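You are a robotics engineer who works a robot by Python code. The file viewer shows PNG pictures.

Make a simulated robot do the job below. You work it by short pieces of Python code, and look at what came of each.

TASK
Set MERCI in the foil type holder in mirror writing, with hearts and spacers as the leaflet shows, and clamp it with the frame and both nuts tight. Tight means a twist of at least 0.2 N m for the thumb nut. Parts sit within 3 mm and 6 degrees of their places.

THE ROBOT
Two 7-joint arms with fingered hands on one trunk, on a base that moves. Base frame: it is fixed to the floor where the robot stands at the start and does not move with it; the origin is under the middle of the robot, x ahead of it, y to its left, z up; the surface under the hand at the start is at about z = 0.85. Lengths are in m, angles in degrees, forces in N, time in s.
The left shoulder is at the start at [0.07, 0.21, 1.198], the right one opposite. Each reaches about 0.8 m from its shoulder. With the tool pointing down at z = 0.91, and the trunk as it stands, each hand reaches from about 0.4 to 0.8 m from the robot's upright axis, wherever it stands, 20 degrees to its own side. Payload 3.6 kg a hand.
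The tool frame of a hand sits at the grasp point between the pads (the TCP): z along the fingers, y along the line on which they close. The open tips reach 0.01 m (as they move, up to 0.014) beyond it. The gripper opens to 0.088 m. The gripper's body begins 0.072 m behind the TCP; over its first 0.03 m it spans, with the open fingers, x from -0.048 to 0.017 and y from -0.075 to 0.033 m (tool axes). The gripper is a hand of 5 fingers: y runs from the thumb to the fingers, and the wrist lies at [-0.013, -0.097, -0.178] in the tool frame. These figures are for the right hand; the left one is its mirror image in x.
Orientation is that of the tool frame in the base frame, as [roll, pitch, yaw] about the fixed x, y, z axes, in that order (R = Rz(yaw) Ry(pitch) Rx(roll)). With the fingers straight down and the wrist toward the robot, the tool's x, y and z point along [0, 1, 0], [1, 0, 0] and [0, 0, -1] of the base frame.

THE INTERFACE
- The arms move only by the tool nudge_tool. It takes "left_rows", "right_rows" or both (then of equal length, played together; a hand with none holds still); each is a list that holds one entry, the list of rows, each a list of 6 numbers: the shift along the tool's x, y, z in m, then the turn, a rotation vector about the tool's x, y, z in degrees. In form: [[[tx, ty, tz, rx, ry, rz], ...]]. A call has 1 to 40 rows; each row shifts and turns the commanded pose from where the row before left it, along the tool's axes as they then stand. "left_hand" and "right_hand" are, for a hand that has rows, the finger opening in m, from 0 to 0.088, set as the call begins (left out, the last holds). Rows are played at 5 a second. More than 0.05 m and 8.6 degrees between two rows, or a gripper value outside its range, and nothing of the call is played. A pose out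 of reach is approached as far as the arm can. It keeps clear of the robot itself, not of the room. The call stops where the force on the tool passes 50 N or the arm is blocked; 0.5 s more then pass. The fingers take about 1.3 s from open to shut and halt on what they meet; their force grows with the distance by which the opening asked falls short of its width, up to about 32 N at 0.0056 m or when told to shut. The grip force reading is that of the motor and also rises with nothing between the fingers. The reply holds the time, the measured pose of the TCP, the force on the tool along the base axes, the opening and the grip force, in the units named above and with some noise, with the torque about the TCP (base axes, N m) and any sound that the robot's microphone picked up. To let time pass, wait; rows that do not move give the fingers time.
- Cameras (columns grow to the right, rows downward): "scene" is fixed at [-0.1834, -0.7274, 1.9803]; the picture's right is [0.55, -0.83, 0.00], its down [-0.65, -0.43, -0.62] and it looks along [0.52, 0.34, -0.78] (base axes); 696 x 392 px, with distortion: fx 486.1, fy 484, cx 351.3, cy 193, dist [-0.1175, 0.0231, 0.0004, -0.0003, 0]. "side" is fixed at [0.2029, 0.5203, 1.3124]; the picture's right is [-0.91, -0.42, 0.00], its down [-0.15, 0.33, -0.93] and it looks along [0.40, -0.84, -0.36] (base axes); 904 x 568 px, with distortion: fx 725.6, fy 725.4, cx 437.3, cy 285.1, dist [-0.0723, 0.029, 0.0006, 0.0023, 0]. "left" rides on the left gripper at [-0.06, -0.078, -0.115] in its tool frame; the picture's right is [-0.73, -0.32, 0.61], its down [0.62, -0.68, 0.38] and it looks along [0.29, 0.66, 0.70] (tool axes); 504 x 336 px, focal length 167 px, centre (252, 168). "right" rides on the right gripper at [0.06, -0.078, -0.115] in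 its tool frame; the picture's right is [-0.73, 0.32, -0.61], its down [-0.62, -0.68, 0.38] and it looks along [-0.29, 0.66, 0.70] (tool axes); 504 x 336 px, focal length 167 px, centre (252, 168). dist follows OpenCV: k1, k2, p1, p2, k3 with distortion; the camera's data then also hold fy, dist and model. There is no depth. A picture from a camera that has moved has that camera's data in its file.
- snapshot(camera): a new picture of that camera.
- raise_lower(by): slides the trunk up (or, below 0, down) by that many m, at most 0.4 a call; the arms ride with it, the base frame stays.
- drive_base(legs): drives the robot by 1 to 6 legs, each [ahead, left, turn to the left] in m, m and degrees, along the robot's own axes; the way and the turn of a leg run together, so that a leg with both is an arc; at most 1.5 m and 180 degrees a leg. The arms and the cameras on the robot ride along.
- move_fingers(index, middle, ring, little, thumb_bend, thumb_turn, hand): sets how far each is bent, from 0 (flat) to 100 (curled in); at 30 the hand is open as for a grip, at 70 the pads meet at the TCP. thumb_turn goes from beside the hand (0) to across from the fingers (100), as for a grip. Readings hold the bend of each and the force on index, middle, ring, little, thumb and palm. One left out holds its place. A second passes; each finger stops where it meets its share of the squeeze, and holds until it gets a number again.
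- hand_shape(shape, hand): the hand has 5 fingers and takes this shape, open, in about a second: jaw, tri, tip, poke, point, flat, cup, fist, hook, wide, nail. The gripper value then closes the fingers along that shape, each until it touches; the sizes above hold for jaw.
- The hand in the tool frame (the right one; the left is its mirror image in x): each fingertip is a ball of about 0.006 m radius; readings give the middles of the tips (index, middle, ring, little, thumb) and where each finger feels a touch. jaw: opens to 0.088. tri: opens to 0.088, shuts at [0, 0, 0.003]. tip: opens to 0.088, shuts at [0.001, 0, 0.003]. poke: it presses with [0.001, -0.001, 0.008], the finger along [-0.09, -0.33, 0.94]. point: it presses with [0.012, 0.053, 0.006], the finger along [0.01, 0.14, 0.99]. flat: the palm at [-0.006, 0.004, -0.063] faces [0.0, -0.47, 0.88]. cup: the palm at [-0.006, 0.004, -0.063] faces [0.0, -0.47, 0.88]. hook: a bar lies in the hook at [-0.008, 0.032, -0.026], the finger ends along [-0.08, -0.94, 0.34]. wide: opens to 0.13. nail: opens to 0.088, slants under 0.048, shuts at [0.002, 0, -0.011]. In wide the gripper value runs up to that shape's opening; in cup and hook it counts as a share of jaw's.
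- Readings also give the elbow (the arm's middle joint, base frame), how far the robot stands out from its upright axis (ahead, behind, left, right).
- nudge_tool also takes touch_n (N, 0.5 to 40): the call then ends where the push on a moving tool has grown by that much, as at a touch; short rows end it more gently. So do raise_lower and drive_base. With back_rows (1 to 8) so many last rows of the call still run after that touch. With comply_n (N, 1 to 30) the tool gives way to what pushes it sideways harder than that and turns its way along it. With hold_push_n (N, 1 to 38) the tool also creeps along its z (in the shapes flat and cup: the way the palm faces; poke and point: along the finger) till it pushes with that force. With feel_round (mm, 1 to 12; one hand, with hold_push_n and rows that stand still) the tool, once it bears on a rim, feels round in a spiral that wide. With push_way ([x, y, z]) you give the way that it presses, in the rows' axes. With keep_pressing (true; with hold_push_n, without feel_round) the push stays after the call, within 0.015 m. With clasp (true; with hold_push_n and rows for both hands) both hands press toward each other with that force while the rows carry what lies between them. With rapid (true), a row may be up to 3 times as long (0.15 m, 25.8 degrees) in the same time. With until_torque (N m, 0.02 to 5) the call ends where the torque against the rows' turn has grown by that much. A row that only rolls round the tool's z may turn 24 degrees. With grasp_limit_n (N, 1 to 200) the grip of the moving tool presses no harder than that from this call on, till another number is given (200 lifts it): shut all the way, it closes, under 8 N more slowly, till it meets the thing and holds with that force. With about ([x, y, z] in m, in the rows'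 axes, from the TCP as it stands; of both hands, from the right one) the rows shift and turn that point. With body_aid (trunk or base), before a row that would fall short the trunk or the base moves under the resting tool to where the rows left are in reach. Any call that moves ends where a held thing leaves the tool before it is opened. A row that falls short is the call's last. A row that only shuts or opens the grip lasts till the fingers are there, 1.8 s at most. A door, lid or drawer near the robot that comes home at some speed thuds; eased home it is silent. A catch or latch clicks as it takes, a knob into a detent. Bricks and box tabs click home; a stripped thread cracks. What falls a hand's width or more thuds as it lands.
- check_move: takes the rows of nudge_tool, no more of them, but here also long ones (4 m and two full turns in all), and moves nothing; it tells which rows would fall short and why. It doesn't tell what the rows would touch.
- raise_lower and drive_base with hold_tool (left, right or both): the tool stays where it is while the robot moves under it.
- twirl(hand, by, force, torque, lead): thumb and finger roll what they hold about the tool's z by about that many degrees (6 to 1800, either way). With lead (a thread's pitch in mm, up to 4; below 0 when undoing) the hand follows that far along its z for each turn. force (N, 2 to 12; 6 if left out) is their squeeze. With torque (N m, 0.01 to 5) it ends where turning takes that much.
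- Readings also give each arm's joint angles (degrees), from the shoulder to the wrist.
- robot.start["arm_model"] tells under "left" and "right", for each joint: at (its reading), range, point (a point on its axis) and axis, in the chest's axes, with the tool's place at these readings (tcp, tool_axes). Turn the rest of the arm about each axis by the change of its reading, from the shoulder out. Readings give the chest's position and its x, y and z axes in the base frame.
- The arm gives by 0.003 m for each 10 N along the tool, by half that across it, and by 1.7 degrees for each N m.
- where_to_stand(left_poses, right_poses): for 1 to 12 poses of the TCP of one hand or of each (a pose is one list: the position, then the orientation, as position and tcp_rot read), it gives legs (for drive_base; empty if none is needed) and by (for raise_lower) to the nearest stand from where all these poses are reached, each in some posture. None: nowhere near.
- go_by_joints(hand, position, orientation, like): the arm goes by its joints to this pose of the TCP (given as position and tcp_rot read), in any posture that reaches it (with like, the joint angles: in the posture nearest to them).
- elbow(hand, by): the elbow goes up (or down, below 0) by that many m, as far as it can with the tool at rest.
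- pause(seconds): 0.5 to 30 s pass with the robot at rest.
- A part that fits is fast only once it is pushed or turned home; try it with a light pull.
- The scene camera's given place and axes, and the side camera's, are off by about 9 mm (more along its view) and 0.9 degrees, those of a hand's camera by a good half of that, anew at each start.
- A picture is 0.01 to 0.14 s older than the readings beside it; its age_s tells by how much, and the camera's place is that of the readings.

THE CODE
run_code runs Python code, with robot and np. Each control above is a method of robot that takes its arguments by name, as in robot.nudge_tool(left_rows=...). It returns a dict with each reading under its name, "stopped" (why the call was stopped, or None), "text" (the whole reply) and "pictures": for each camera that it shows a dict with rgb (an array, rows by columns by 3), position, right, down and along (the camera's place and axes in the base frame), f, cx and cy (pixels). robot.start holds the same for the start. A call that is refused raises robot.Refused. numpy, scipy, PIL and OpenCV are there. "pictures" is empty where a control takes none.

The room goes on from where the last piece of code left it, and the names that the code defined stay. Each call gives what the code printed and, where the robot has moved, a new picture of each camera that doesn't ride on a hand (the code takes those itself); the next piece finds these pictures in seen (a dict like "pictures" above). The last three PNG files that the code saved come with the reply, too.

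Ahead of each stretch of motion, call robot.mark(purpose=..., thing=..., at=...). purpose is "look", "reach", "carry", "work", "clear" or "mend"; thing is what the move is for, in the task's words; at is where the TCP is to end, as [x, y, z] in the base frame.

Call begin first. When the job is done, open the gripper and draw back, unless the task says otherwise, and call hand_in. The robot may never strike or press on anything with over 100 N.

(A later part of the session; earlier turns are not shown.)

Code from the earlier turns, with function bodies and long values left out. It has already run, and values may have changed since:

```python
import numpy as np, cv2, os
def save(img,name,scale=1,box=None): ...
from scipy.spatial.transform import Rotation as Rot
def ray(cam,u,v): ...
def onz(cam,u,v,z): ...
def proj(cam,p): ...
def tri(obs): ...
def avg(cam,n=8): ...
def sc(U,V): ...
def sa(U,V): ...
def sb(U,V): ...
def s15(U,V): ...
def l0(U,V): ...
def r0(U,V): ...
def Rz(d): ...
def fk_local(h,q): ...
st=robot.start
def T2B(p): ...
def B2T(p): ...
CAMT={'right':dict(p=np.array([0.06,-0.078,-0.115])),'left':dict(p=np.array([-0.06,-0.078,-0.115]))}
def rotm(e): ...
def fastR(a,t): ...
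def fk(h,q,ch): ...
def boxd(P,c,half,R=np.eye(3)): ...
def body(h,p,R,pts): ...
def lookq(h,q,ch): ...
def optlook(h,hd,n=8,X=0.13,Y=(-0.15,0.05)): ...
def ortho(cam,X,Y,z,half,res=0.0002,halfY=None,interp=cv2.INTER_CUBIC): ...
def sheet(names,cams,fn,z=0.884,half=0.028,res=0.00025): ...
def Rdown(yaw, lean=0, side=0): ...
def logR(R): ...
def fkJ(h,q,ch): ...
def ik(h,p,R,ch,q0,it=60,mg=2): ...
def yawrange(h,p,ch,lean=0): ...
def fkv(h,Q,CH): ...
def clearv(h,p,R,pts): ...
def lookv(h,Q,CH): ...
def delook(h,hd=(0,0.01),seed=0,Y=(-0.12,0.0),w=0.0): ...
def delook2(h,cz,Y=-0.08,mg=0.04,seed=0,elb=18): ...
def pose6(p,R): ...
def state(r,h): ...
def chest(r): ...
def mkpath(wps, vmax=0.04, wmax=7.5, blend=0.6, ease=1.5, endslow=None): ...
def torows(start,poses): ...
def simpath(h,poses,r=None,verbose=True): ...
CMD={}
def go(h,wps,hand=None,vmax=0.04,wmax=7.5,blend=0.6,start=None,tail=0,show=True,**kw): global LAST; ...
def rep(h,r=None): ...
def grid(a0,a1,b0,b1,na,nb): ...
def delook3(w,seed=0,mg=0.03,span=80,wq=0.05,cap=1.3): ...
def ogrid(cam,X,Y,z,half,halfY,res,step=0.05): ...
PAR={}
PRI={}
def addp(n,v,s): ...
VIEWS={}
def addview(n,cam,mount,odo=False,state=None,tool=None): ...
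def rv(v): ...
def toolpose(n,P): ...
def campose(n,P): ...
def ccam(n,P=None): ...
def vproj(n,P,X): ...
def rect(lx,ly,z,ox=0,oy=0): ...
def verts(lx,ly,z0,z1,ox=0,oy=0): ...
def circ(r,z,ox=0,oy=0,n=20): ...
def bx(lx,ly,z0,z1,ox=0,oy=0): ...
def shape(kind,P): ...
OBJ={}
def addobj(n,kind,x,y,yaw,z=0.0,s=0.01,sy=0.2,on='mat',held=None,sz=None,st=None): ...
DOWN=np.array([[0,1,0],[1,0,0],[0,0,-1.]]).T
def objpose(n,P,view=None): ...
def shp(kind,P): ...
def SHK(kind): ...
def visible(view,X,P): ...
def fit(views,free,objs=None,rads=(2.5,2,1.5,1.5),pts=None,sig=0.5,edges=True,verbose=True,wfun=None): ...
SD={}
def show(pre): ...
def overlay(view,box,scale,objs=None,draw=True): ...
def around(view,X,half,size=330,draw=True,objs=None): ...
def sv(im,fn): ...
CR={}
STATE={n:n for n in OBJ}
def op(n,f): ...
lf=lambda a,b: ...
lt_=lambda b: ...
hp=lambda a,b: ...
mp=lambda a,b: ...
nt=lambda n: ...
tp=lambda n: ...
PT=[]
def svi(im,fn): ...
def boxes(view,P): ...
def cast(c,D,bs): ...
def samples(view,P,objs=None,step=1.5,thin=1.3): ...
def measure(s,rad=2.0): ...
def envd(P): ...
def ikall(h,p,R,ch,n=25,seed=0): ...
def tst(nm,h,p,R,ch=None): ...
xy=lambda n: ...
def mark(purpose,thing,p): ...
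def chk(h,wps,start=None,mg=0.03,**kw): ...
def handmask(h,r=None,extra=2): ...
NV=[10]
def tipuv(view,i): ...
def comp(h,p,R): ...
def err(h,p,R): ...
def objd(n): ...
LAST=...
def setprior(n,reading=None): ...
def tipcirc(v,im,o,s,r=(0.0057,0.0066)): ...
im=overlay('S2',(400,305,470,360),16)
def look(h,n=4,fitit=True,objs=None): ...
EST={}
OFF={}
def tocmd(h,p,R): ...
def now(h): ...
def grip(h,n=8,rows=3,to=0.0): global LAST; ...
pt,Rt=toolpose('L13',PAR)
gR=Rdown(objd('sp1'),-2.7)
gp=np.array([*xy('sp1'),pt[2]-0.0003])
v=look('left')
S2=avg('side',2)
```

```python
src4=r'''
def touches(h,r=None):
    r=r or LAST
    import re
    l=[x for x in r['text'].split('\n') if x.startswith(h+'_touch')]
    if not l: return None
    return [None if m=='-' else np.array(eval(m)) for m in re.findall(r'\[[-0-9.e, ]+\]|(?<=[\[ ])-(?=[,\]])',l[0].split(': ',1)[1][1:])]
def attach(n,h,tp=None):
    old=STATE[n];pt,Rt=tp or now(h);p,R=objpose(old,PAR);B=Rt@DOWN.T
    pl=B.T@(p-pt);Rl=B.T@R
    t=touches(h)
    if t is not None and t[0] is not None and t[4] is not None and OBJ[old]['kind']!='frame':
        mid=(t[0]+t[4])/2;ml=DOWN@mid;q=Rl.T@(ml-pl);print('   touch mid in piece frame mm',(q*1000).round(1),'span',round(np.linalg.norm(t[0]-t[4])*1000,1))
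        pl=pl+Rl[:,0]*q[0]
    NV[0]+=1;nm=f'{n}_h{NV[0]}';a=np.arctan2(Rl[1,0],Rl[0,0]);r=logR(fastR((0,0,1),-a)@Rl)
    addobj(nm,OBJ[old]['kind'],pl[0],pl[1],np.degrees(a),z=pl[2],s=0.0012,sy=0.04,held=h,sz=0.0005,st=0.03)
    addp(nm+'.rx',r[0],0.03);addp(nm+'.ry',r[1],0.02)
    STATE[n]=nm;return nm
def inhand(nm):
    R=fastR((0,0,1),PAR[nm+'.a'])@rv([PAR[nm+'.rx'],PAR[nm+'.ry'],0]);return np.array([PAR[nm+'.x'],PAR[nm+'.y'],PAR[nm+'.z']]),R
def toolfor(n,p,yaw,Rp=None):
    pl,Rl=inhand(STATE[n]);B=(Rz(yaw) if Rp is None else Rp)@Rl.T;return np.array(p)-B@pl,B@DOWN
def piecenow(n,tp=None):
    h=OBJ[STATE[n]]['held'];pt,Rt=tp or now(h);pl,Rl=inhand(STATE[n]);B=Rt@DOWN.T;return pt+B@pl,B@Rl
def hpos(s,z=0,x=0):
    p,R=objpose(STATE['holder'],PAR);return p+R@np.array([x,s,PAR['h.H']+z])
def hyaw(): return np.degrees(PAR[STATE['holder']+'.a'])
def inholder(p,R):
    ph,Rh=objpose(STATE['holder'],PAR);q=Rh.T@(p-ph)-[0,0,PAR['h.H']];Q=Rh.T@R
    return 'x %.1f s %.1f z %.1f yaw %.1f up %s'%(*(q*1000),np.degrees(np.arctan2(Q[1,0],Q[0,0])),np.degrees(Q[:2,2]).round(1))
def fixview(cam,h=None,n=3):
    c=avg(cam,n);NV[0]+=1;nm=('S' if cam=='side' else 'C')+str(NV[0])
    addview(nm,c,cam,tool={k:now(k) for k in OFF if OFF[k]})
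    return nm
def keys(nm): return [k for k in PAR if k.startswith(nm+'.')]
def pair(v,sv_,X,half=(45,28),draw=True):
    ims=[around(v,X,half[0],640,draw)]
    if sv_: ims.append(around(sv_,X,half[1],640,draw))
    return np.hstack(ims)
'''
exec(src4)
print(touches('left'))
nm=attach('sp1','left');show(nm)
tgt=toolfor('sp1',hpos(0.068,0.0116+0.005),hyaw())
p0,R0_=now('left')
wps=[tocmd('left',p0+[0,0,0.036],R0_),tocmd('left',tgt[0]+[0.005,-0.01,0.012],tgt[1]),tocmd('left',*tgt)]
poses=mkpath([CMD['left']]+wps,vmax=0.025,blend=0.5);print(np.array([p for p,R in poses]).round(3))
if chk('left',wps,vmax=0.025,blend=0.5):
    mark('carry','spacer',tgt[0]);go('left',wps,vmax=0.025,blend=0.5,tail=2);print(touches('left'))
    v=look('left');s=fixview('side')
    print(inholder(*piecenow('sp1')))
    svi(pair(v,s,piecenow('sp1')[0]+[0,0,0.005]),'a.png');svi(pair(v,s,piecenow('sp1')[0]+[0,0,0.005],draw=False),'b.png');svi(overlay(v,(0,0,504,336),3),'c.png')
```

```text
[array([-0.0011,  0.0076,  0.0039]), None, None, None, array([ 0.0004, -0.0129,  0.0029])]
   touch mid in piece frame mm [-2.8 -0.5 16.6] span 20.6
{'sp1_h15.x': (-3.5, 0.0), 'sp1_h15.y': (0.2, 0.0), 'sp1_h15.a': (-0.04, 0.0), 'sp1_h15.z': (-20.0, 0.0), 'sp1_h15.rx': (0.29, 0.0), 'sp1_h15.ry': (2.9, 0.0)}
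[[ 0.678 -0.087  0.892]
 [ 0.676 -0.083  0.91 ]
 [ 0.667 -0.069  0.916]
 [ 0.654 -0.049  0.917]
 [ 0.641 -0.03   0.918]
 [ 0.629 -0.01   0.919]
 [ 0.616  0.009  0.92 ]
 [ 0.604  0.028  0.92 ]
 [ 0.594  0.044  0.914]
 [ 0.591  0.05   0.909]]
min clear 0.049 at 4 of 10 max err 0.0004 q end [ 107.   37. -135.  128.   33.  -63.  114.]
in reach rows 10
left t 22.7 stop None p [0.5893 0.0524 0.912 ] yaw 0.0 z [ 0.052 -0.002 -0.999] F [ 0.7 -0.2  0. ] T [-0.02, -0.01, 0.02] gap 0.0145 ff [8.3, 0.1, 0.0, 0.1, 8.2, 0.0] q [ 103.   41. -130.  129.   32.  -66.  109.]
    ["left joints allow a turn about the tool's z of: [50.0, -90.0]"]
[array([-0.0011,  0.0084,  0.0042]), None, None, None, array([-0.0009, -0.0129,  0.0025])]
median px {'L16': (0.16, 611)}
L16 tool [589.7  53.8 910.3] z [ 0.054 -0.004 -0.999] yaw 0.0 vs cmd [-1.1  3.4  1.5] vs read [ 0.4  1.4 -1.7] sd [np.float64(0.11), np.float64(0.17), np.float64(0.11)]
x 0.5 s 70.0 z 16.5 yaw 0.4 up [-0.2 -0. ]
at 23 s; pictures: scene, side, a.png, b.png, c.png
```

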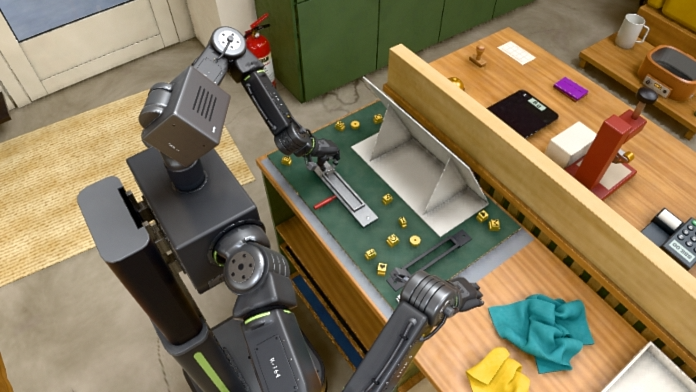

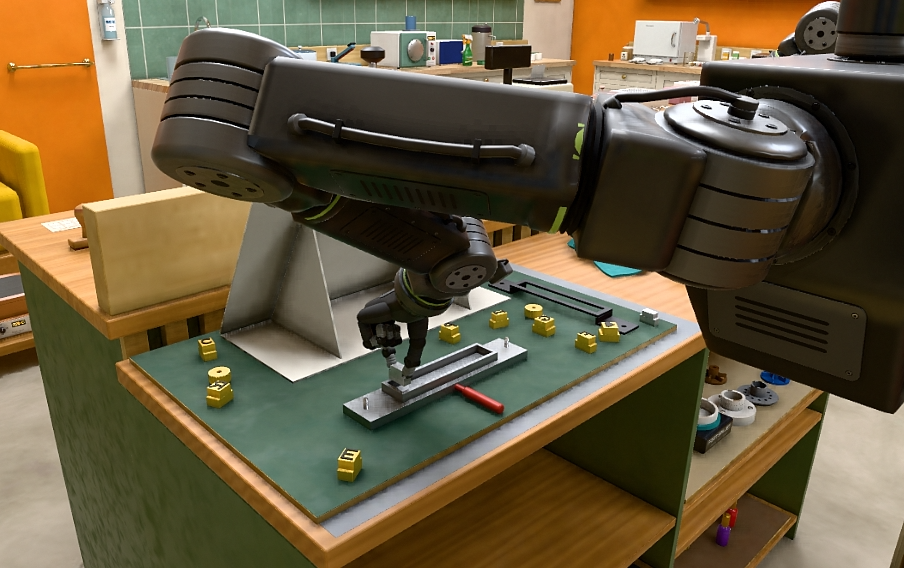

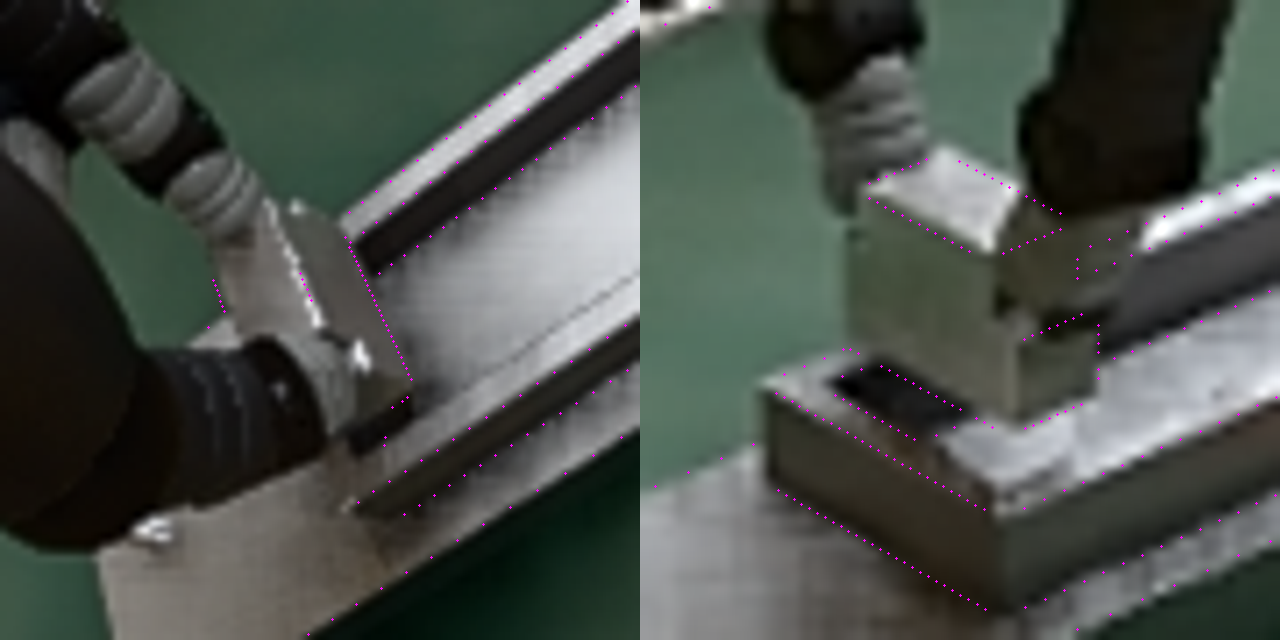

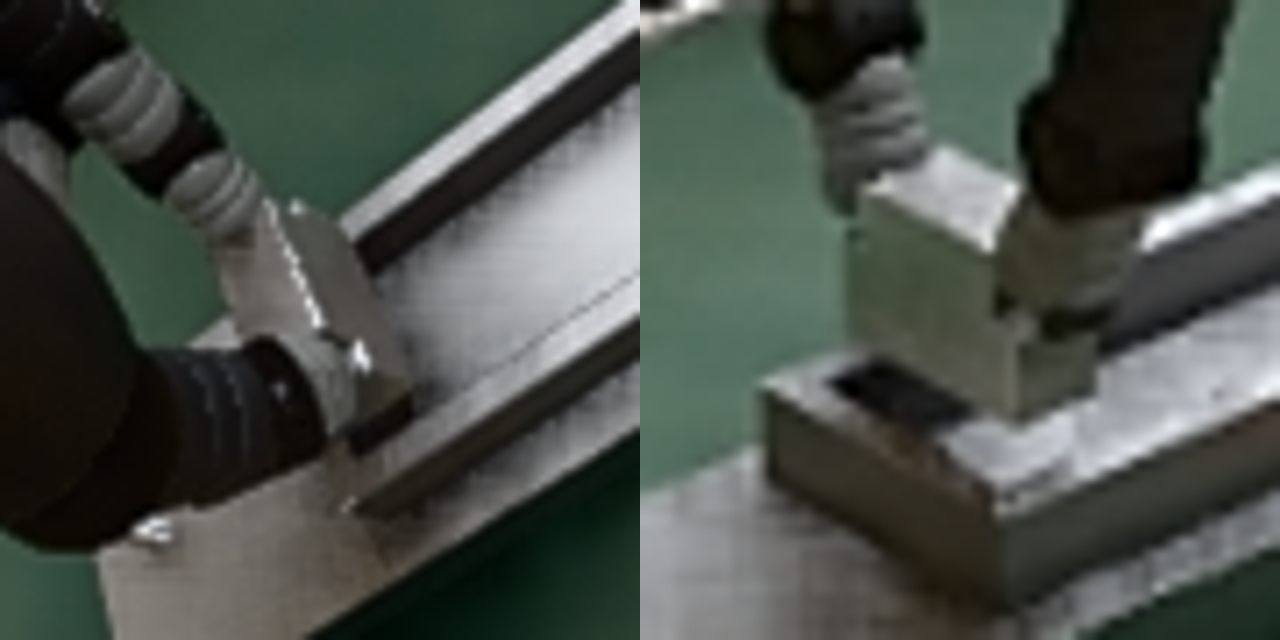

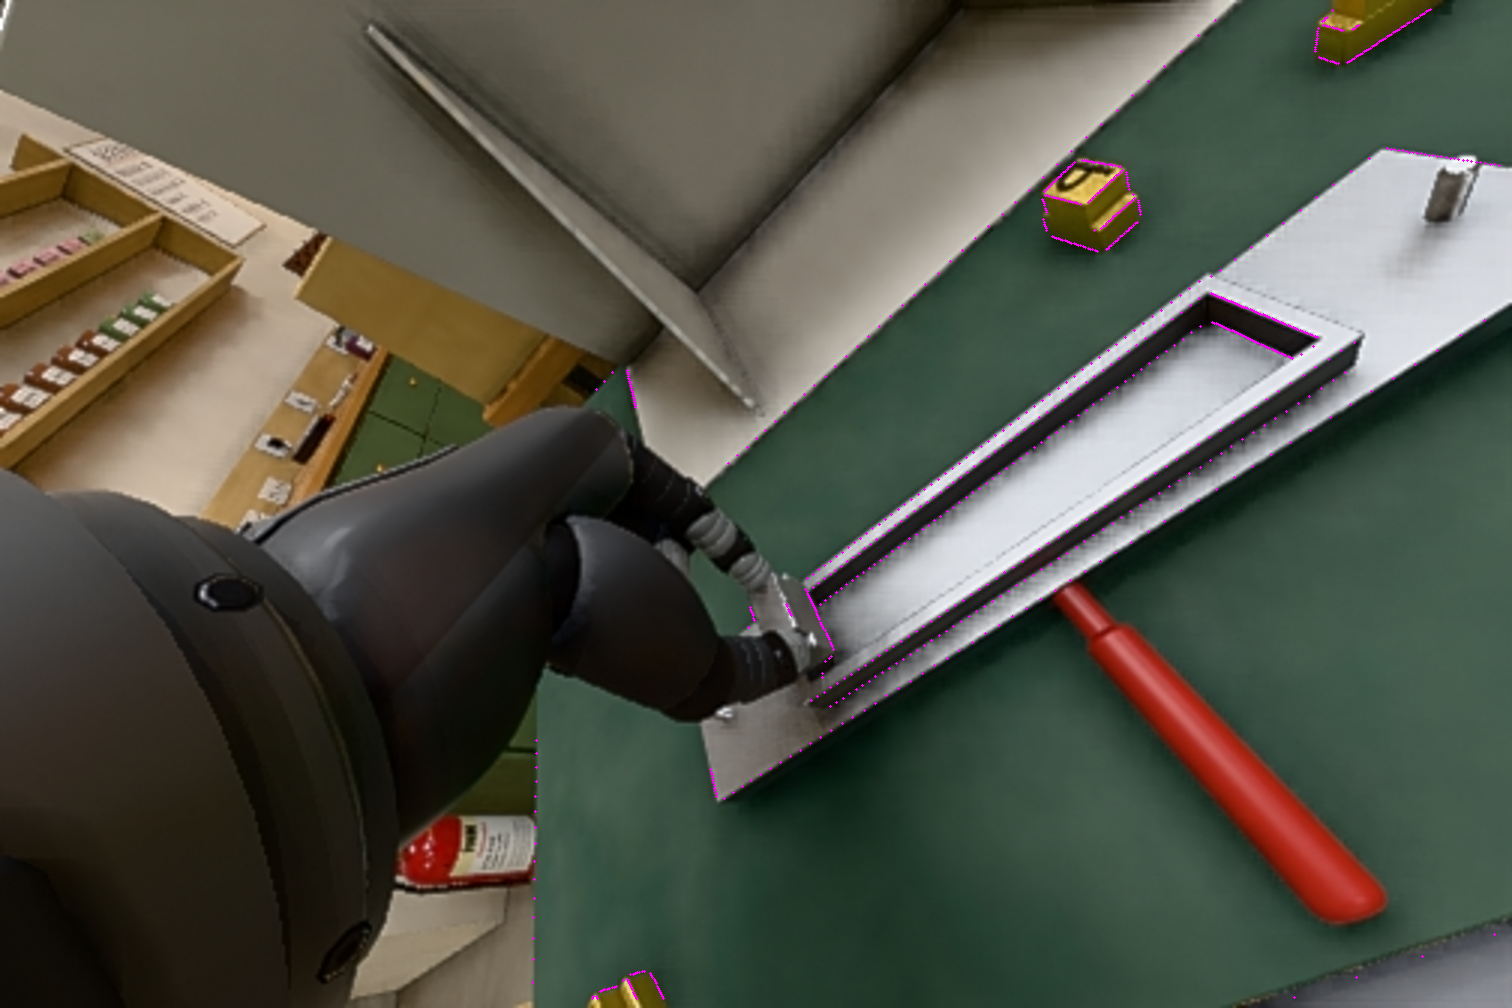

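```python
src5=r'''
def objpose(n,P,view=None):
    o=OBJ[n];R=fastR((0,0,1),P[n+'.a']);p=np.array([P[n+'.x'],P[n+'.y'],P.get(n+'.z',0)])
    if n+'.rx' in P: R=R@rv([P[n+'.rx'],P[n+'.ry'],0])
    if o['held']:
        V=VIEWS[view];pt,Rt=toolpose(view if V['mount']==o['held'] else V['tool'][o['held']],P)
        B=Rt@DOWN.T;return pt+B@p,B@R
    p[2]+=P['z0']+(P['h.H'] if o['on']=='holder' else 0)
    return p,R
def fixview(cam,tool=None,n=3):
    c=avg(cam,n);NV[0]+=1;nm=('S' if cam=='side' else 'C')+str(NV[0])
    addview(nm,c,cam,tool=tool);return nm
def sync(v):
    h=VIEWS[v]['mount'];pt,Rt=toolpose(v,PAR);OFF[h]=(pt,Rt,VIEWS[v]['cmd'])
def armmask(s,v):
    # hide what the fingers of view v's hand cover in the fixed view s
    pt,Rt=toolpose(v,PAR);c,Rc=campose(s,PAR);m=np.zeros(VIEWS[s]['img'].shape[:2],np.uint8);f=VIEWS[s]['cam']['f']
    for i in(0,4):
        t=VIEWS[v]['tips'][i];back=np.array([0,-0.012,-0.05]) if i==4 else np.array([0,0.03,-0.04])
        for a in np.linspace(0,1,14):
            X=pt+Rt@(t+a*back);u=vproj(s,PAR,X[None])[0]
            cv2.circle(m,(int(u[0]),int(u[1])),int(f*((0.008 if i==4 else 0.006)+0.004*a)/((X-c)@Rc[:,2])),1,-1)
    VIEWS[s]['mask']=m>0
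'''
exec(src5)
VIEWS[s]['tool']={'left':v};armmask(s,v)
VIEWS['L14']['state'].pop('sp1')
allv=[k for k in VIEWS if k[0]!='S' or k=='S1']
fit(allv,lambda k:'_h' not in k,objs=[o for o in OBJ if not OBJ[o]['held']],pts=PT,rads=(1.5,1.5,1.5));sync(v)
show(('m.left','z0','holder','h.','t.','w.'))
fit([v,s],keys(nm),objs=[nm],rads=(1.5,1.5));show(nm)
print(inholder(*piecenow('sp1')))
svi(pair(v,s,piecenow('sp1')[0]+[0,0,0.005],half=(30,22)),'a.png')
```

```text
median px {'S1': (0.13, 1491), 'C1': (0.13, 810), 'L0': (0.12, 533), 'R0': (0.19, 898), 'L1': (0.1, 736), 'R1': (0.15, 676), 'L2': (0.18, 274), 'L3': (0.14, 62), 'L11': (0.11, 606), 'L12': (0.14, 602), 'L13': (0.13, 613), 'L14': (0.13, 484), 'L16': (0.14, 612), 'ptS1': (0.37, 30), 'ptC1': (0.27, 24), 'ptL0': (0.24, 14), 'ptR0': (0.28, 22), 'ptL1': (0.27, 18), 'ptR1': (0.48, 12), 'ptL2': (0.55, 10), 'ptL3': (0.5, 4)}
{'m.left.0': (-2.0, 1.17), 'm.left.1': (-3.3, 0.94), 'm.left.2': (-6.7, 1.59), 'm.left.3': (-0.09, 0.07), 'm.left.4': (-0.07, 0.07), 'm.left.5': (0.03, 0.09), 'z0': (861.9, 1.5), 'h.W': (52.1, 0.17), 'h.L': (271.0, 0.55), 'h.H': (12.3, 0.16), 'h.Hw': (11.7, 0.13), 'h.Wo': (38.4, 0.18), 'h.Lo': (164.6, 0.41), 'h.Wi': (29.3, 0.25), 'h.Li': (155.9, 0.49), 'h.pitch': (238.0, 4.0), 'h.sh': (14.0, 4.0), 't.lb': (27.5, 0.12), 't.hb': (10.5, 0.14), 't.lt': (21.0, 0.08), 't.H': (21.4, 0.12), 't.Hs': (19.0, 0.16), 'w.sp': (12.3, 0.12), 'w.heart': (20.1, 0.25), 'w.M': (24.8, 0.67), 'w.E': (17.2, 0.3), 'w.R': (20.1, 0.52), 'w.C': (18.1, 0.43), 'w.I': (11.8, 0.08), 'w.P': (16.0, 0.11), 'w.G': (21.6, 0.28), 'w.F': (15.4, 0.21), 'holder.x': (585.9, 1.32), 'holder.y': (-16.2, 0.83), 'holder.a': (-0.36, 0.11)}
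median px {'L16': (0.2, 13), 'S17': (0.18, 22)}
{'sp1_h15.x': (-3.8, 0.49), 'sp1_h15.y': (-0.4, 0.27), 'sp1_h15.a': (-0.45, 1.39), 'sp1_h15.z': (-19.2, 0.18), 'sp1_h15.rx': (0.53, 0.91), 'sp1_h15.ry': (2.95, 0.95)}
x 0.4 s 69.4 z 16.9 yaw -0.1 up [-0.1 -0.3]
at 23 s; pictures: a.png
```

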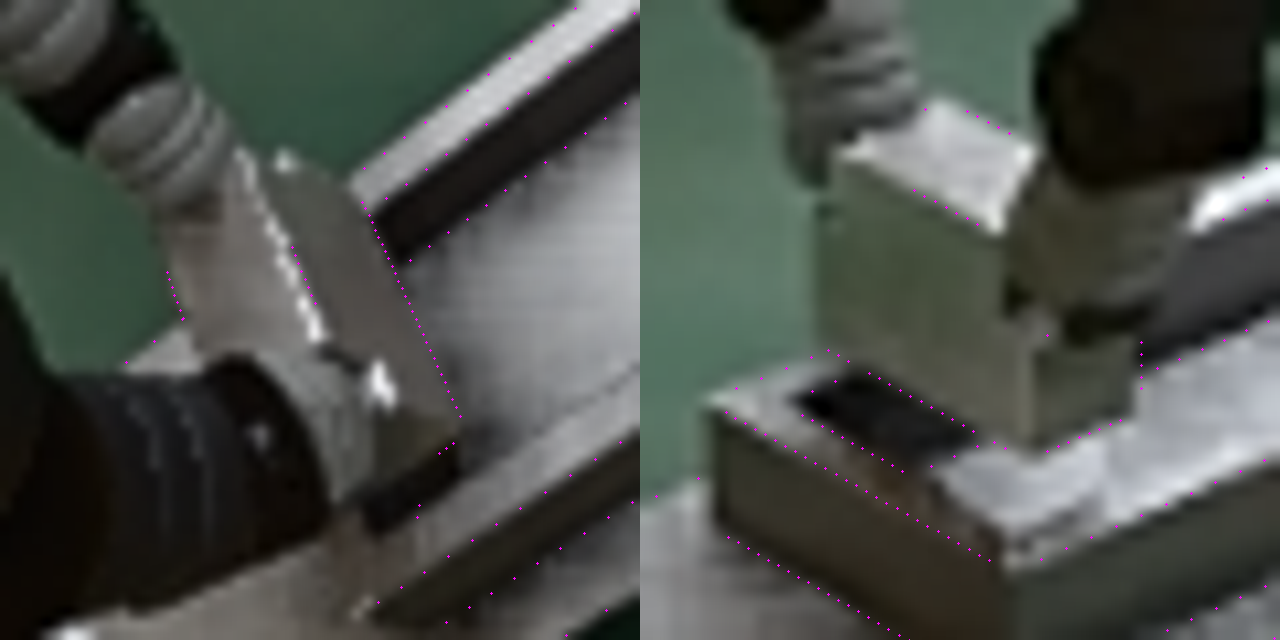

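```python
def slotmove(n,pts_,yaw=0,vmax=0.003,touch=2.5,blend=0.3,**kw):
    h=OBJ[STATE[n]]['held']
    wps=[tocmd(h,*toolfor(n,hpos(s_/1000,z_/1000,x_/1000),hyaw()+yaw)) for x_,s_,z_ in pts_]
    r=go(h,wps,vmax=vmax,wmax=2,blend=blend,**({'touch_n':touch} if touch else {}),**kw);print('   touch',touches(h));return r
mark('carry','spacer',toolfor('sp1',hpos(0.0717),hyaw())[0])
r=slotmove('sp1',[(0,69.4,13.5),(0,69.4,8),(0,71.6,3),(0,71.7,-0.5)])
v=look('left');s=fixview('side',{'left':v});armmask(s,v)
print(inholder(*piecenow('sp1')))
svi(pair(v,s,piecenow('sp1')[0]+[0,0,0.012],half=(30,22)),'a.png')
```

```text
left t 24.8 stop stopped in row 7 (left hand): the force on the tool changed by as much as was asked; the commanded pose now lies on the row's line, as far along as the tool got p [0.5891 0.0543 0.8955] yaw -0.1 z [ 0.044 -0.009 -0.999] F [ 0.1 -0.6 -0.1] T [-0.03, 0.02, -0.01] gap 0.0151 ff [8.3, 0.1, 0.0, 0.0, 8.2, 0.0] q [ 100.   41. -130.  128.   30.  -65.  110.]
    ["left joints allow a turn about the tool's z of: [50.0, -90.0]", "stopped in row 7 (left hand): the force on the tool changed by as much as was asked; the commanded pose now lies on the row's line, as far along as the tool got"]
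   touch [array([-0.0013,  0.0089,  0.0036]), None, None, None, array([-0.0008, -0.0117,  0.0023])]
median px {'L18': (0.15, 552)}
L18 tool [588.5  54.4 895.5] z [ 0.046 -0.01  -0.999] yaw 0.0 vs cmd [-0.6  0.1  0. ] vs read [-0.6  0.1  0. ] sd [np.float64(0.12), np.float64(0.17), np.float64(0.11)]
x -0.8 s 70.0 z 1.9 yaw -0.1 up [0.3 0. ]
at 25 s; pictures: scene, side, a.png
```

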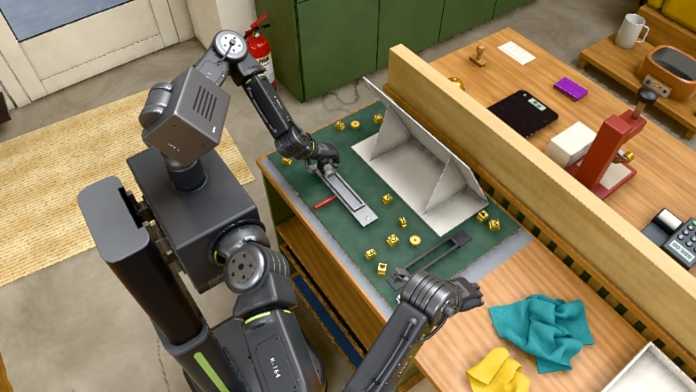

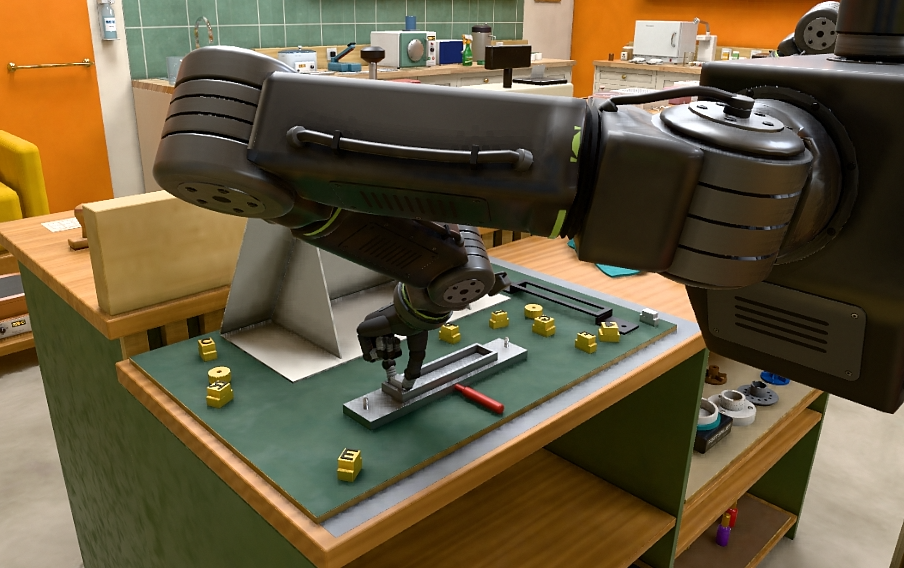

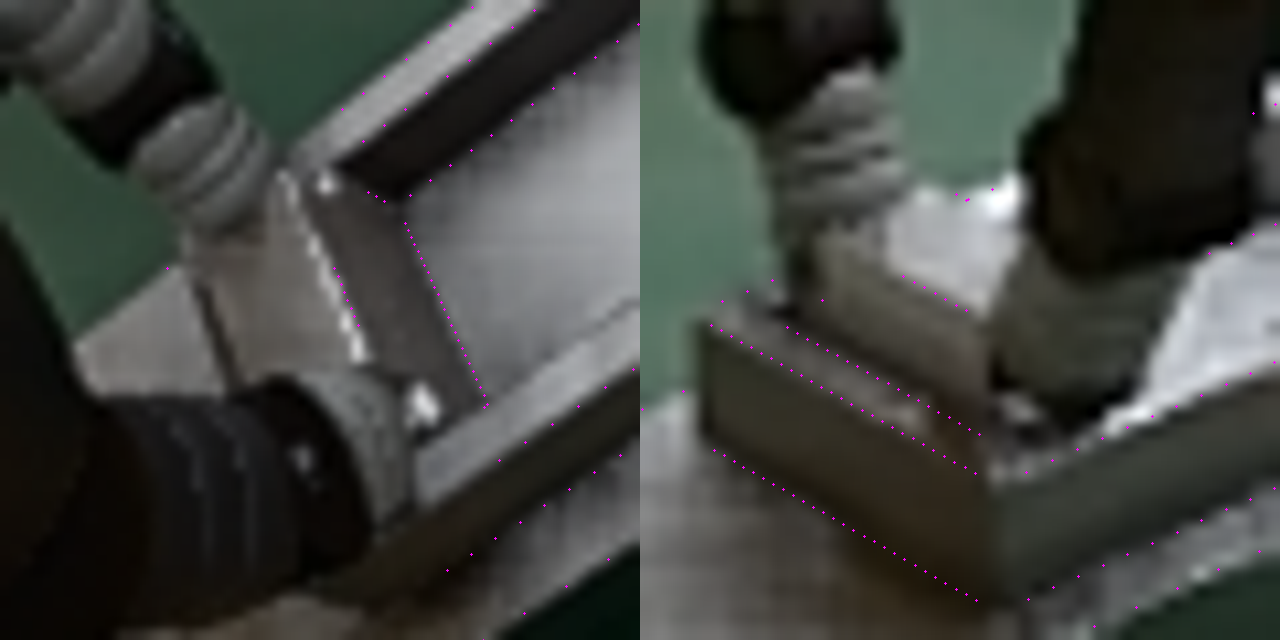

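```python
def detach(n,on='holder',p=None,R=None):
    if p is None: p,R=piecenow(n)
    NV[0]+=1;nm=f'{n}_p{NV[0]}';addobj(nm,OBJ[STATE[n]]['kind'],p[0],p[1],np.degrees(np.arctan2(R[1,0],R[0,0])),s=0.002,sy=0.04,on=on);STATE[n]=nm;return nm
def release(n,h,opening=0.031,up=0.025,thing=None,on='holder'):
    global LAST
    nm=detach(n,on);p,R=CMD[h];mark('clear',thing or n,now(h)[0]+[0,0,up])
    poses=mkpath([CMD[h],(p+[0,0,up],R)],vmax=0.015,blend=0.4)
    LAST=robot.nudge_tool(**{h+'_rows':[[[0.]*6]+torows(CMD[h],poses)],h+'_hand':opening});CMD[h]=poses[-1] if LAST['stopped'] is None else state(LAST,h);rep(h);return nm
def placed(n,views,objs=None):
    nm=STATE[n];fit(views,keys(nm)+[k for o in (objs or []) for k in keys(STATE[o])],objs=[nm]+[STATE[o] for o in (objs or [])],rads=(2,1.5,1.5))
    for o in [n]+(objs or []): print(o,inholder(*objpose(STATE[o],PAR)),'sd',round(SD[STATE[o]+'.y']*1000,2))
def grasppose(n,yaw,h_=0.0207,lean=-2.7,side=0,yo=0.0022):
    p,_=objpose(STATE[n],PAR);R=Rz(yaw)@DOWN@Rot.from_rotvec([0,side,0],degrees=True).as_matrix()@Rot.from_rotvec([lean,0,0],degrees=True).as_matrix()
    c=p+[0,0,h_-0.0035];return c-R@np.array([0,-yo,0.0035]),R
release('sp1','left',thing='spacer')
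v=look('left');s=fixview('side');placed('sp1',[v])
svi(pair(v,s,objpose(STATE['sp1'],PAR)[0]+[0,0,0.012],half=(30,22)),'a.png')
gp,gR=grasppose('heart1',objd('heart1')-180,0.0215);pre=gp+[0,0,0.035]
wps=[(np.array([0.58,0.02,0.96]),Rdown(-18)),(np.array([0.545,-0.2,0.96]),Rdown(-115)),tocmd('left',pre,gR)]
if chk('left',wps):
    mark('reach','heart',gp);go('left',wps,hand=0.036,tail=1)
    v=look('left');svi(overlay(v,(0,0,504,336),3),'b.png')
```

```text
left t 27.0 stop None p [0.5886 0.0533 0.9193] yaw 0.0 z [ 0.045 -0.009 -0.999] F [-0.7 -0.8  0. ] T [0.04, 0.0, 0.0] gap 0.0295 ff [0.0, 0.0, 0.1, 0.0, 0.0, 0.0] q [ 104.   43. -128.  130.   34.  -66.  108.]
    ["left joints allow a turn about the tool's z of: [50.0, -100.0]"]
median px {'L21': (0.16, 670)}
L21 tool [587.6  53.7 920.3] z [ 0.047 -0.008 -0.999] yaw 0.1 vs cmd [-1.5 -0.7 -0.2] vs read [-1.   0.4  1. ] sd [np.float64(0.11), np.float64(0.13), np.float64(0.09)]
median px {'L21': (0.16, 29)}
sp1 x 0.5 s 70.4 z 0.0 yaw -0.5 up [0. 0.] sd 0.12
min clear 0.093 at 0 of 20 max err 0.0005 q end [ 103.  -23. -137.   60.    3.   54.   77.]
in reach rows 20
left t 31.5 stop None p [ 0.5217 -0.288   0.9181] yaw -137.1 z [-0.044 -0.032 -0.999] F [1.6 0.7 0.3] T [0.01, 0.0, 0.03] gap 0.036 ff [0.0, 0.0, 0.1, 0.0, 0.0, 0.0] q [ 77. -11. -93.  60. 118. -69. -75.]
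    ["left joints allow a turn about the tool's z of: [20.0, -50.0]"]
median px {'L23': (0.25, 378)}
L23 tool [ 519.5 -286.3  918.3] z [-0.045 -0.033 -0.998] yaw -137.1 vs cmd [ 0.2  0.4 -0.4] vs read [-2.2  1.7  0.2] sd [np.float64(0.1), np.float64(0.12), np.float64(0.22)]
at 32 s; pictures: scene, side, a.png, b.png
```

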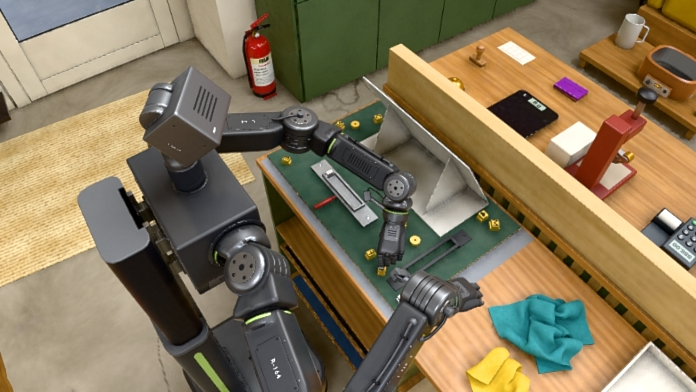

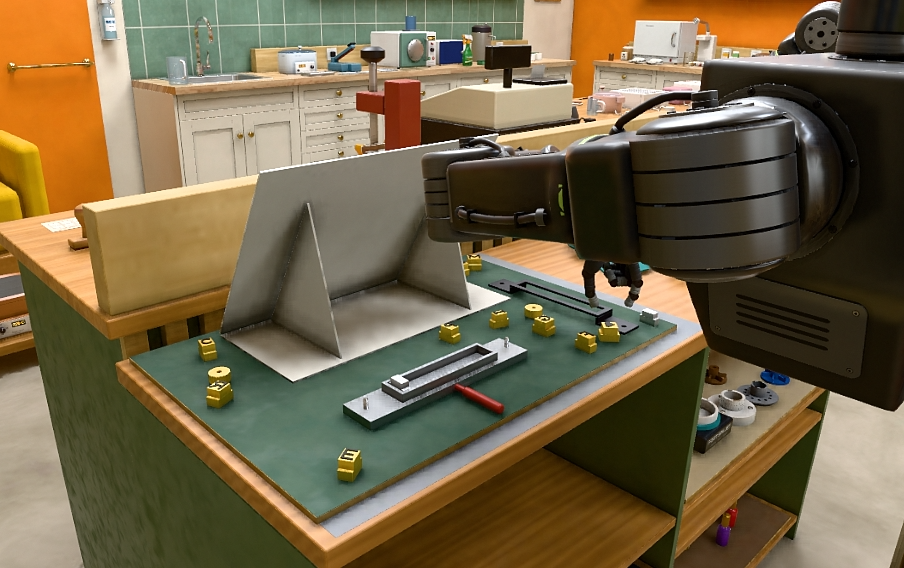

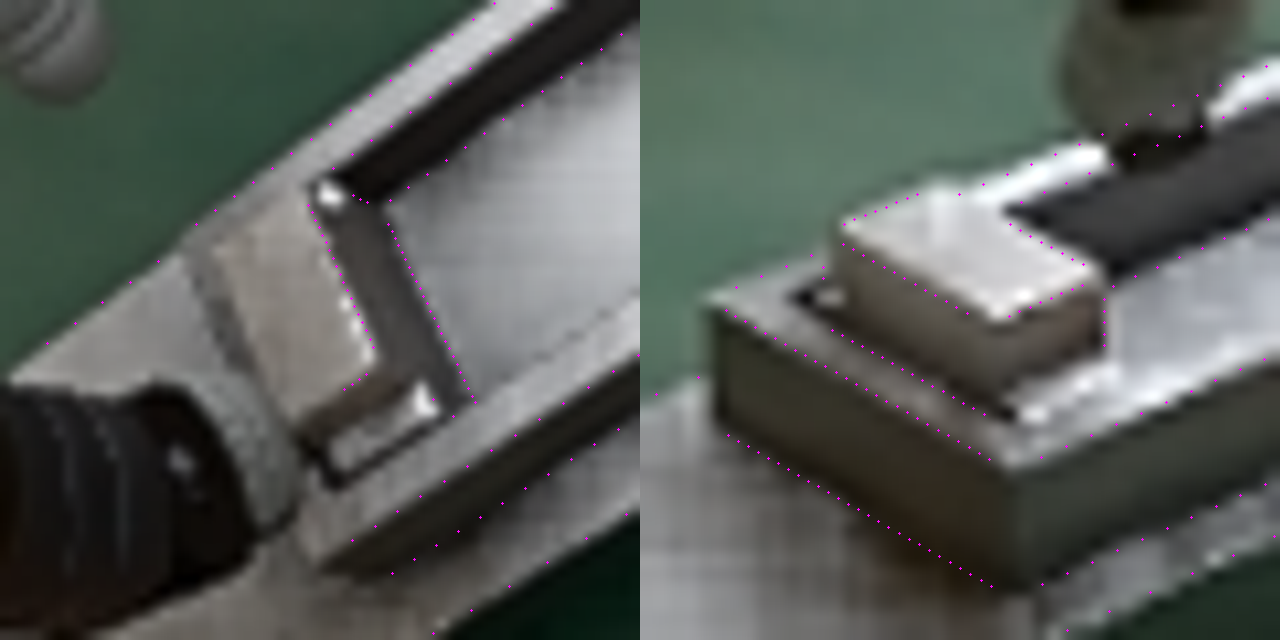

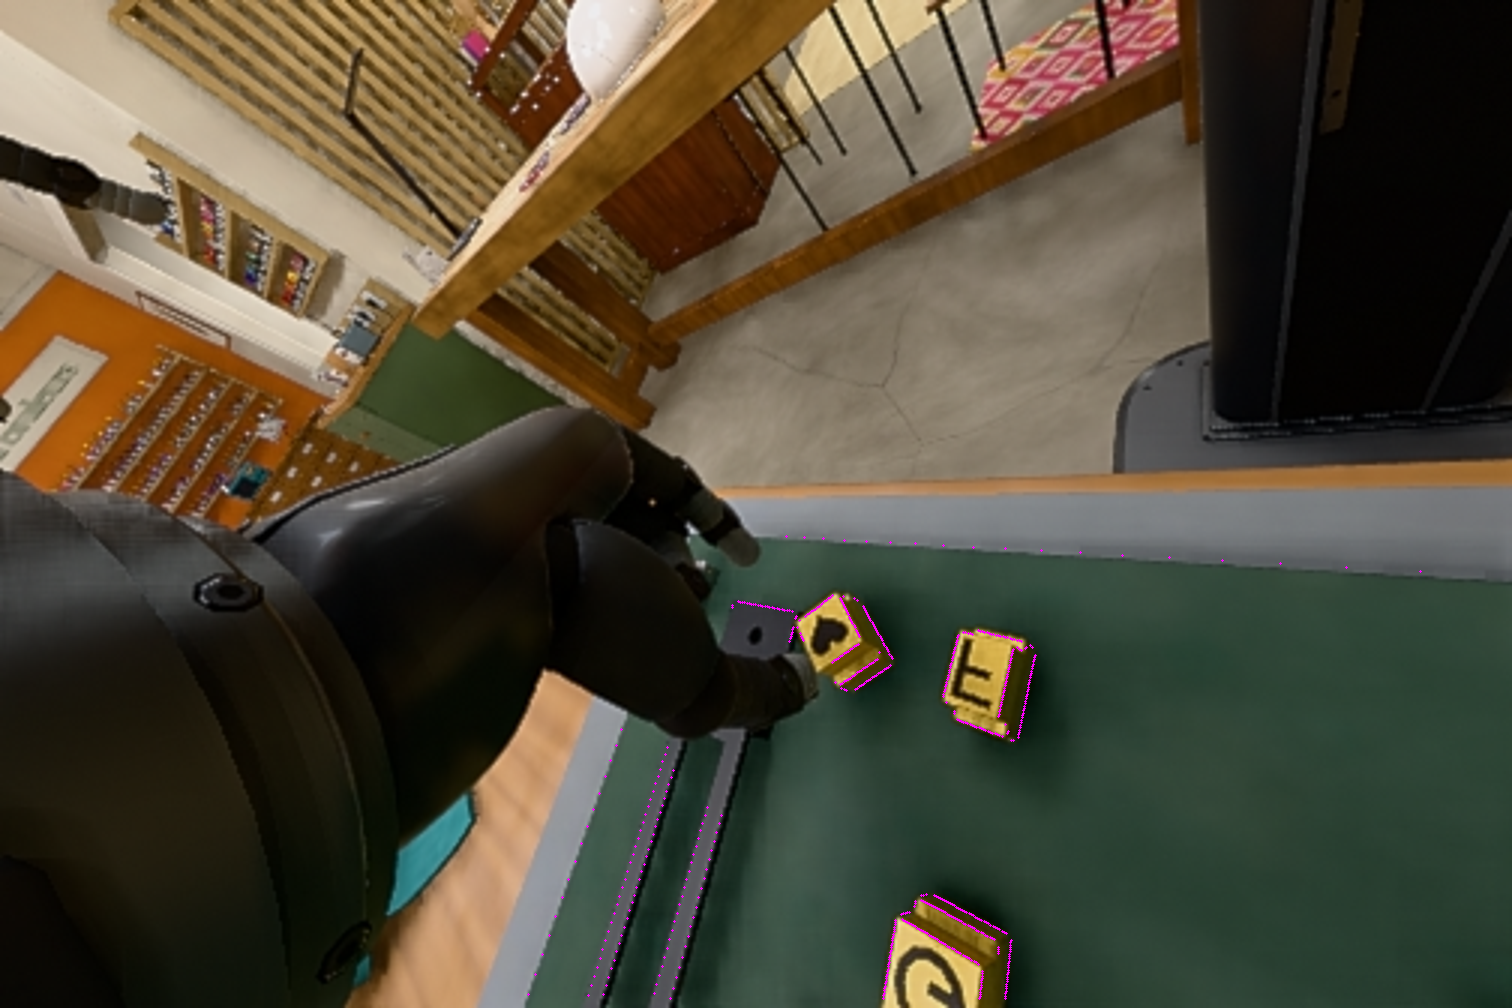

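```python
def ba(rads=(1.5,1.5),last=None):
    allv=[k for k in VIEWS if k[0] in 'LR' or k in('S1','C1') or VIEWS[k].get('clean')]
    fit(allv,lambda k:'_h' not in k,objs=[o for o in OBJ if not OBJ[o]['held']],pts=PT,rads=rads,verbose=False)
    for h in('left','right'):
        l=[k for k in VIEWS if VIEWS[k]['mount']==h and VIEWS[k].get('cmd') is not None]
        if l: sync(l[-1])
ba();show(('m.left','z0','holder','heart1','w.heart'))
def pick(n,h,yaw,h_=0.0215,side=0,thing=None,force=8,vmax=0.012,opening=None):
    gp,gR=grasppose(n,yaw,h_,side=side)
    mark('reach',thing or n,gp)
    go(h,[tocmd(h,gp+[0,0,0.012],gR),tocmd(h,gp,gR)],vmax=vmax,blend=0.5,tail=1,hand=opening)
    v=look(h,objs=[o for k,o in STATE.items() if not OBJ[o]['held']])
    e=now(h)[0]-gp;print('   grasp error mm (tool axes)',(gR.T@e*1000).round(1))
    return v,e
v,e=pick('heart1','left',objd('heart1')-180,thing='heart')
svi(tipcirc(v,overlay(v,(225,165,305,245),10),[225,165],10),'a.png')
if np.abs(e).max()<0.0013:
    grip('left',8);nm=attach('heart1','left');show(nm)
    v=look('left');svi(tipcirc(v,overlay(v,(225,165,305,245),10),[225,165],10),'b.png')
```

```text
{'m.left.0': (-1.1, 0.73), 'm.left.1': (-3.7, 0.51), 'm.left.2': (-6.5, 0.84), 'm.left.3': (-0.08, 0.06), 'm.left.4': (-0.12, 0.06), 'm.left.5': (-0.02, 0.07), 'z0': (861.4, 1.11), 'w.heart': (20.1, 0.22), 'holder.x': (586.4, 0.45), 'holder.y': (-17.1, 0.4), 'holder.a': (-0.32, 0.09), 'heart1.x': (519.8, 0.49), 'heart1.y': (-287.0, 0.5), 'heart1.a': (43.43, 0.65)}
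left t 33.0 stop None p [ 0.5178 -0.2888  0.8814] yaw -136.7 z [-0.03  -0.029 -0.999] F [ 0.4 -0.3 -0.4] T [0.01, 0.0, -0.03] gap 0.036 ff [0.0, 0.1, 0.1, 0.0, 0.0, 0.1] q [ 73. -12. -95.  58. 115. -66. -77.]
    ["left joints allow a turn about the tool's z of: [20.0, -40.0]"]
median px {'L24': (0.22, 400)}
L24 tool [ 518.  -288.4  881.6] z [-0.031 -0.031 -0.999] yaw -136.7 vs cmd [ 1.2 -1.  -1.8] vs read [0.2 0.4 0.2] sd [np.float64(0.07), np.float64(0.1), np.float64(0.14)]
   grasp error mm (tool axes) [-0.3  0.2  1.4]
at 33 s; pictures: scene, side, a.png
```

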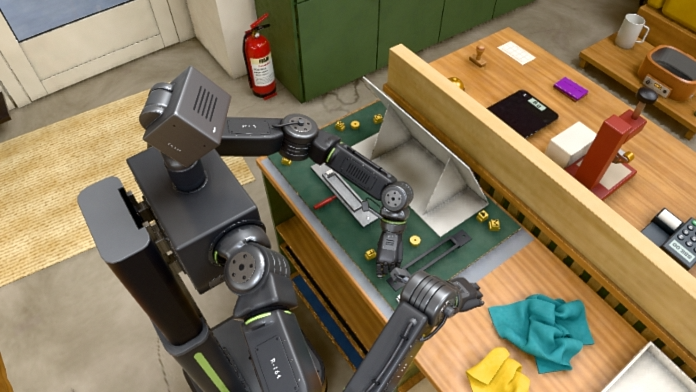

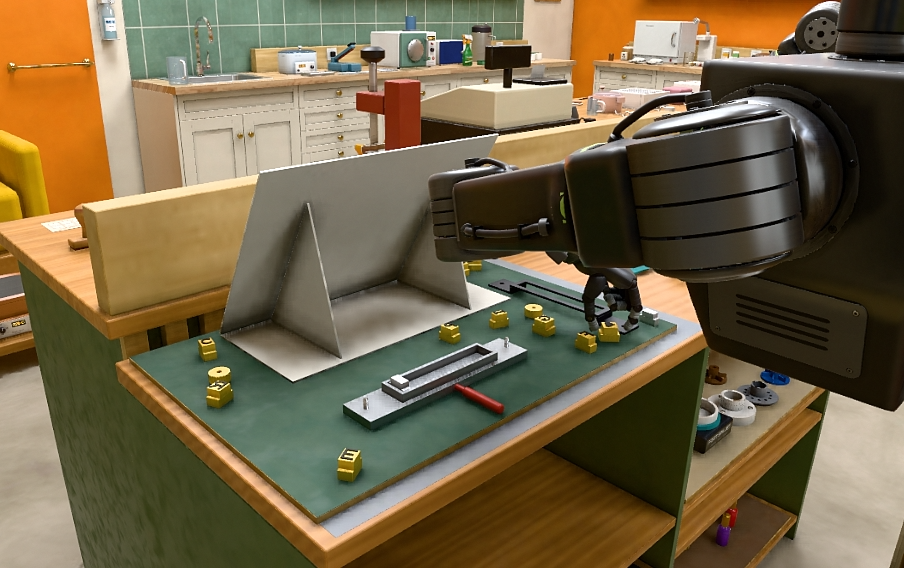

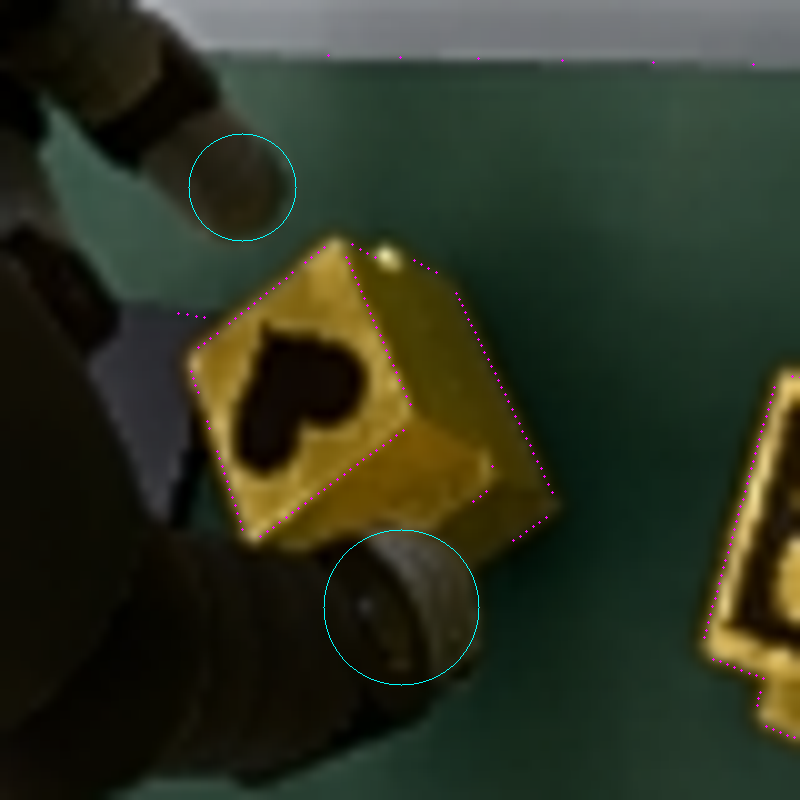

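```python
def hover(n,s_,wmid,thing=None,z_=16,lift=0.036,vmax=0.035,yaw=0,appr=(0,-0.008,0.010),mg=0.03):
    h=OBJ[STATE[n]]['held'];tgt=toolfor(n,hpos(s_/1000,z_/1000),hyaw()+yaw);p0,R0_=now(h)
    wps=[tocmd(h,p0+[0,0,lift],R0_)]+[tocmd(h,*w) for w in wmid]+[tocmd(h,tgt[0]+appr,tgt[1]),tocmd(h,*tgt)]
    if not chk(h,wps,vmax=vmax,blend=0.5,mg=mg): return None
    mark('carry',thing or n,tgt[0]);go(h,wps,vmax=vmax,blend=0.5,tail=2);print('   touch',touches(h))
    return measure_held(n)
def measure_held(n,side=True):
    h=OBJ[STATE[n]]['held'];nm=STATE[n]
    v=look(h);s=fixview('side',{h:v});armmask(s,v)
    print('before',inholder(*piecenow(n)))
    fit([v,s] if side else [v],keys(nm),objs=[nm],rads=(2,1.5,1.5));show(nm)
    print('after ',inholder(*piecenow(n)))
    svi(np.vstack([pair(v,s,piecenow(n)[0]+[0,0,0.008],half=(34,26)),pair(v,s,piecenow(n)[0]+[0,0,0.008],half=(34,26),draw=False)]),'a.png')
    return v,s
grip('left',8);nm=attach('heart1','left');show(nm)
if 0.011<LAST['left_finger_gap']<0.02:
    vs=hover('heart1',51.5,[(np.array([0.55,-0.15,0.935]),Rdown(-80,-2.7))],thing='heart')
```

```text
left t 35.4 stop None p [ 0.5178 -0.2888  0.8813] yaw -136.7 z [-0.03  -0.029 -0.999] F [-0.3 -0.2  0.7] T [0.0, 0.02, 0.0] gap 0.0184 ff [6.5, 0.1, 0.1, 0.0, 6.6, 0.0] q [ 73. -12. -95.  58. 115. -66. -77.]
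    ["left joints allow a turn about the tool's z of: [20.0, -40.0]"]
   tips [-0.0011, 0.0126, 0.003] [-0.0004, -0.0155, 0.0021] grip 7.5 mean [-0.02, 0.05, 0.04]
   touch mid in piece frame mm [-0.6  1.2 18. ] span 20.1
{'heart1_h25.x': (-2.6, 0.0), 'heart1_h25.y': (0.3, 0.0), 'heart1_h25.a': (-179.9, 0.0), 'heart1_h25.z': (-20.1, 0.0), 'heart1_h25.rx': (0.04, 0.0), 'heart1_h25.ry': (-2.5, 0.0)}
min clear 0.017 at 21 of 24 max err 0.0003 q end [ 106.   10. -145.   75.  154.  -81. -149.]
in reach rows 24
at 35 s; pictures: scene, side
```

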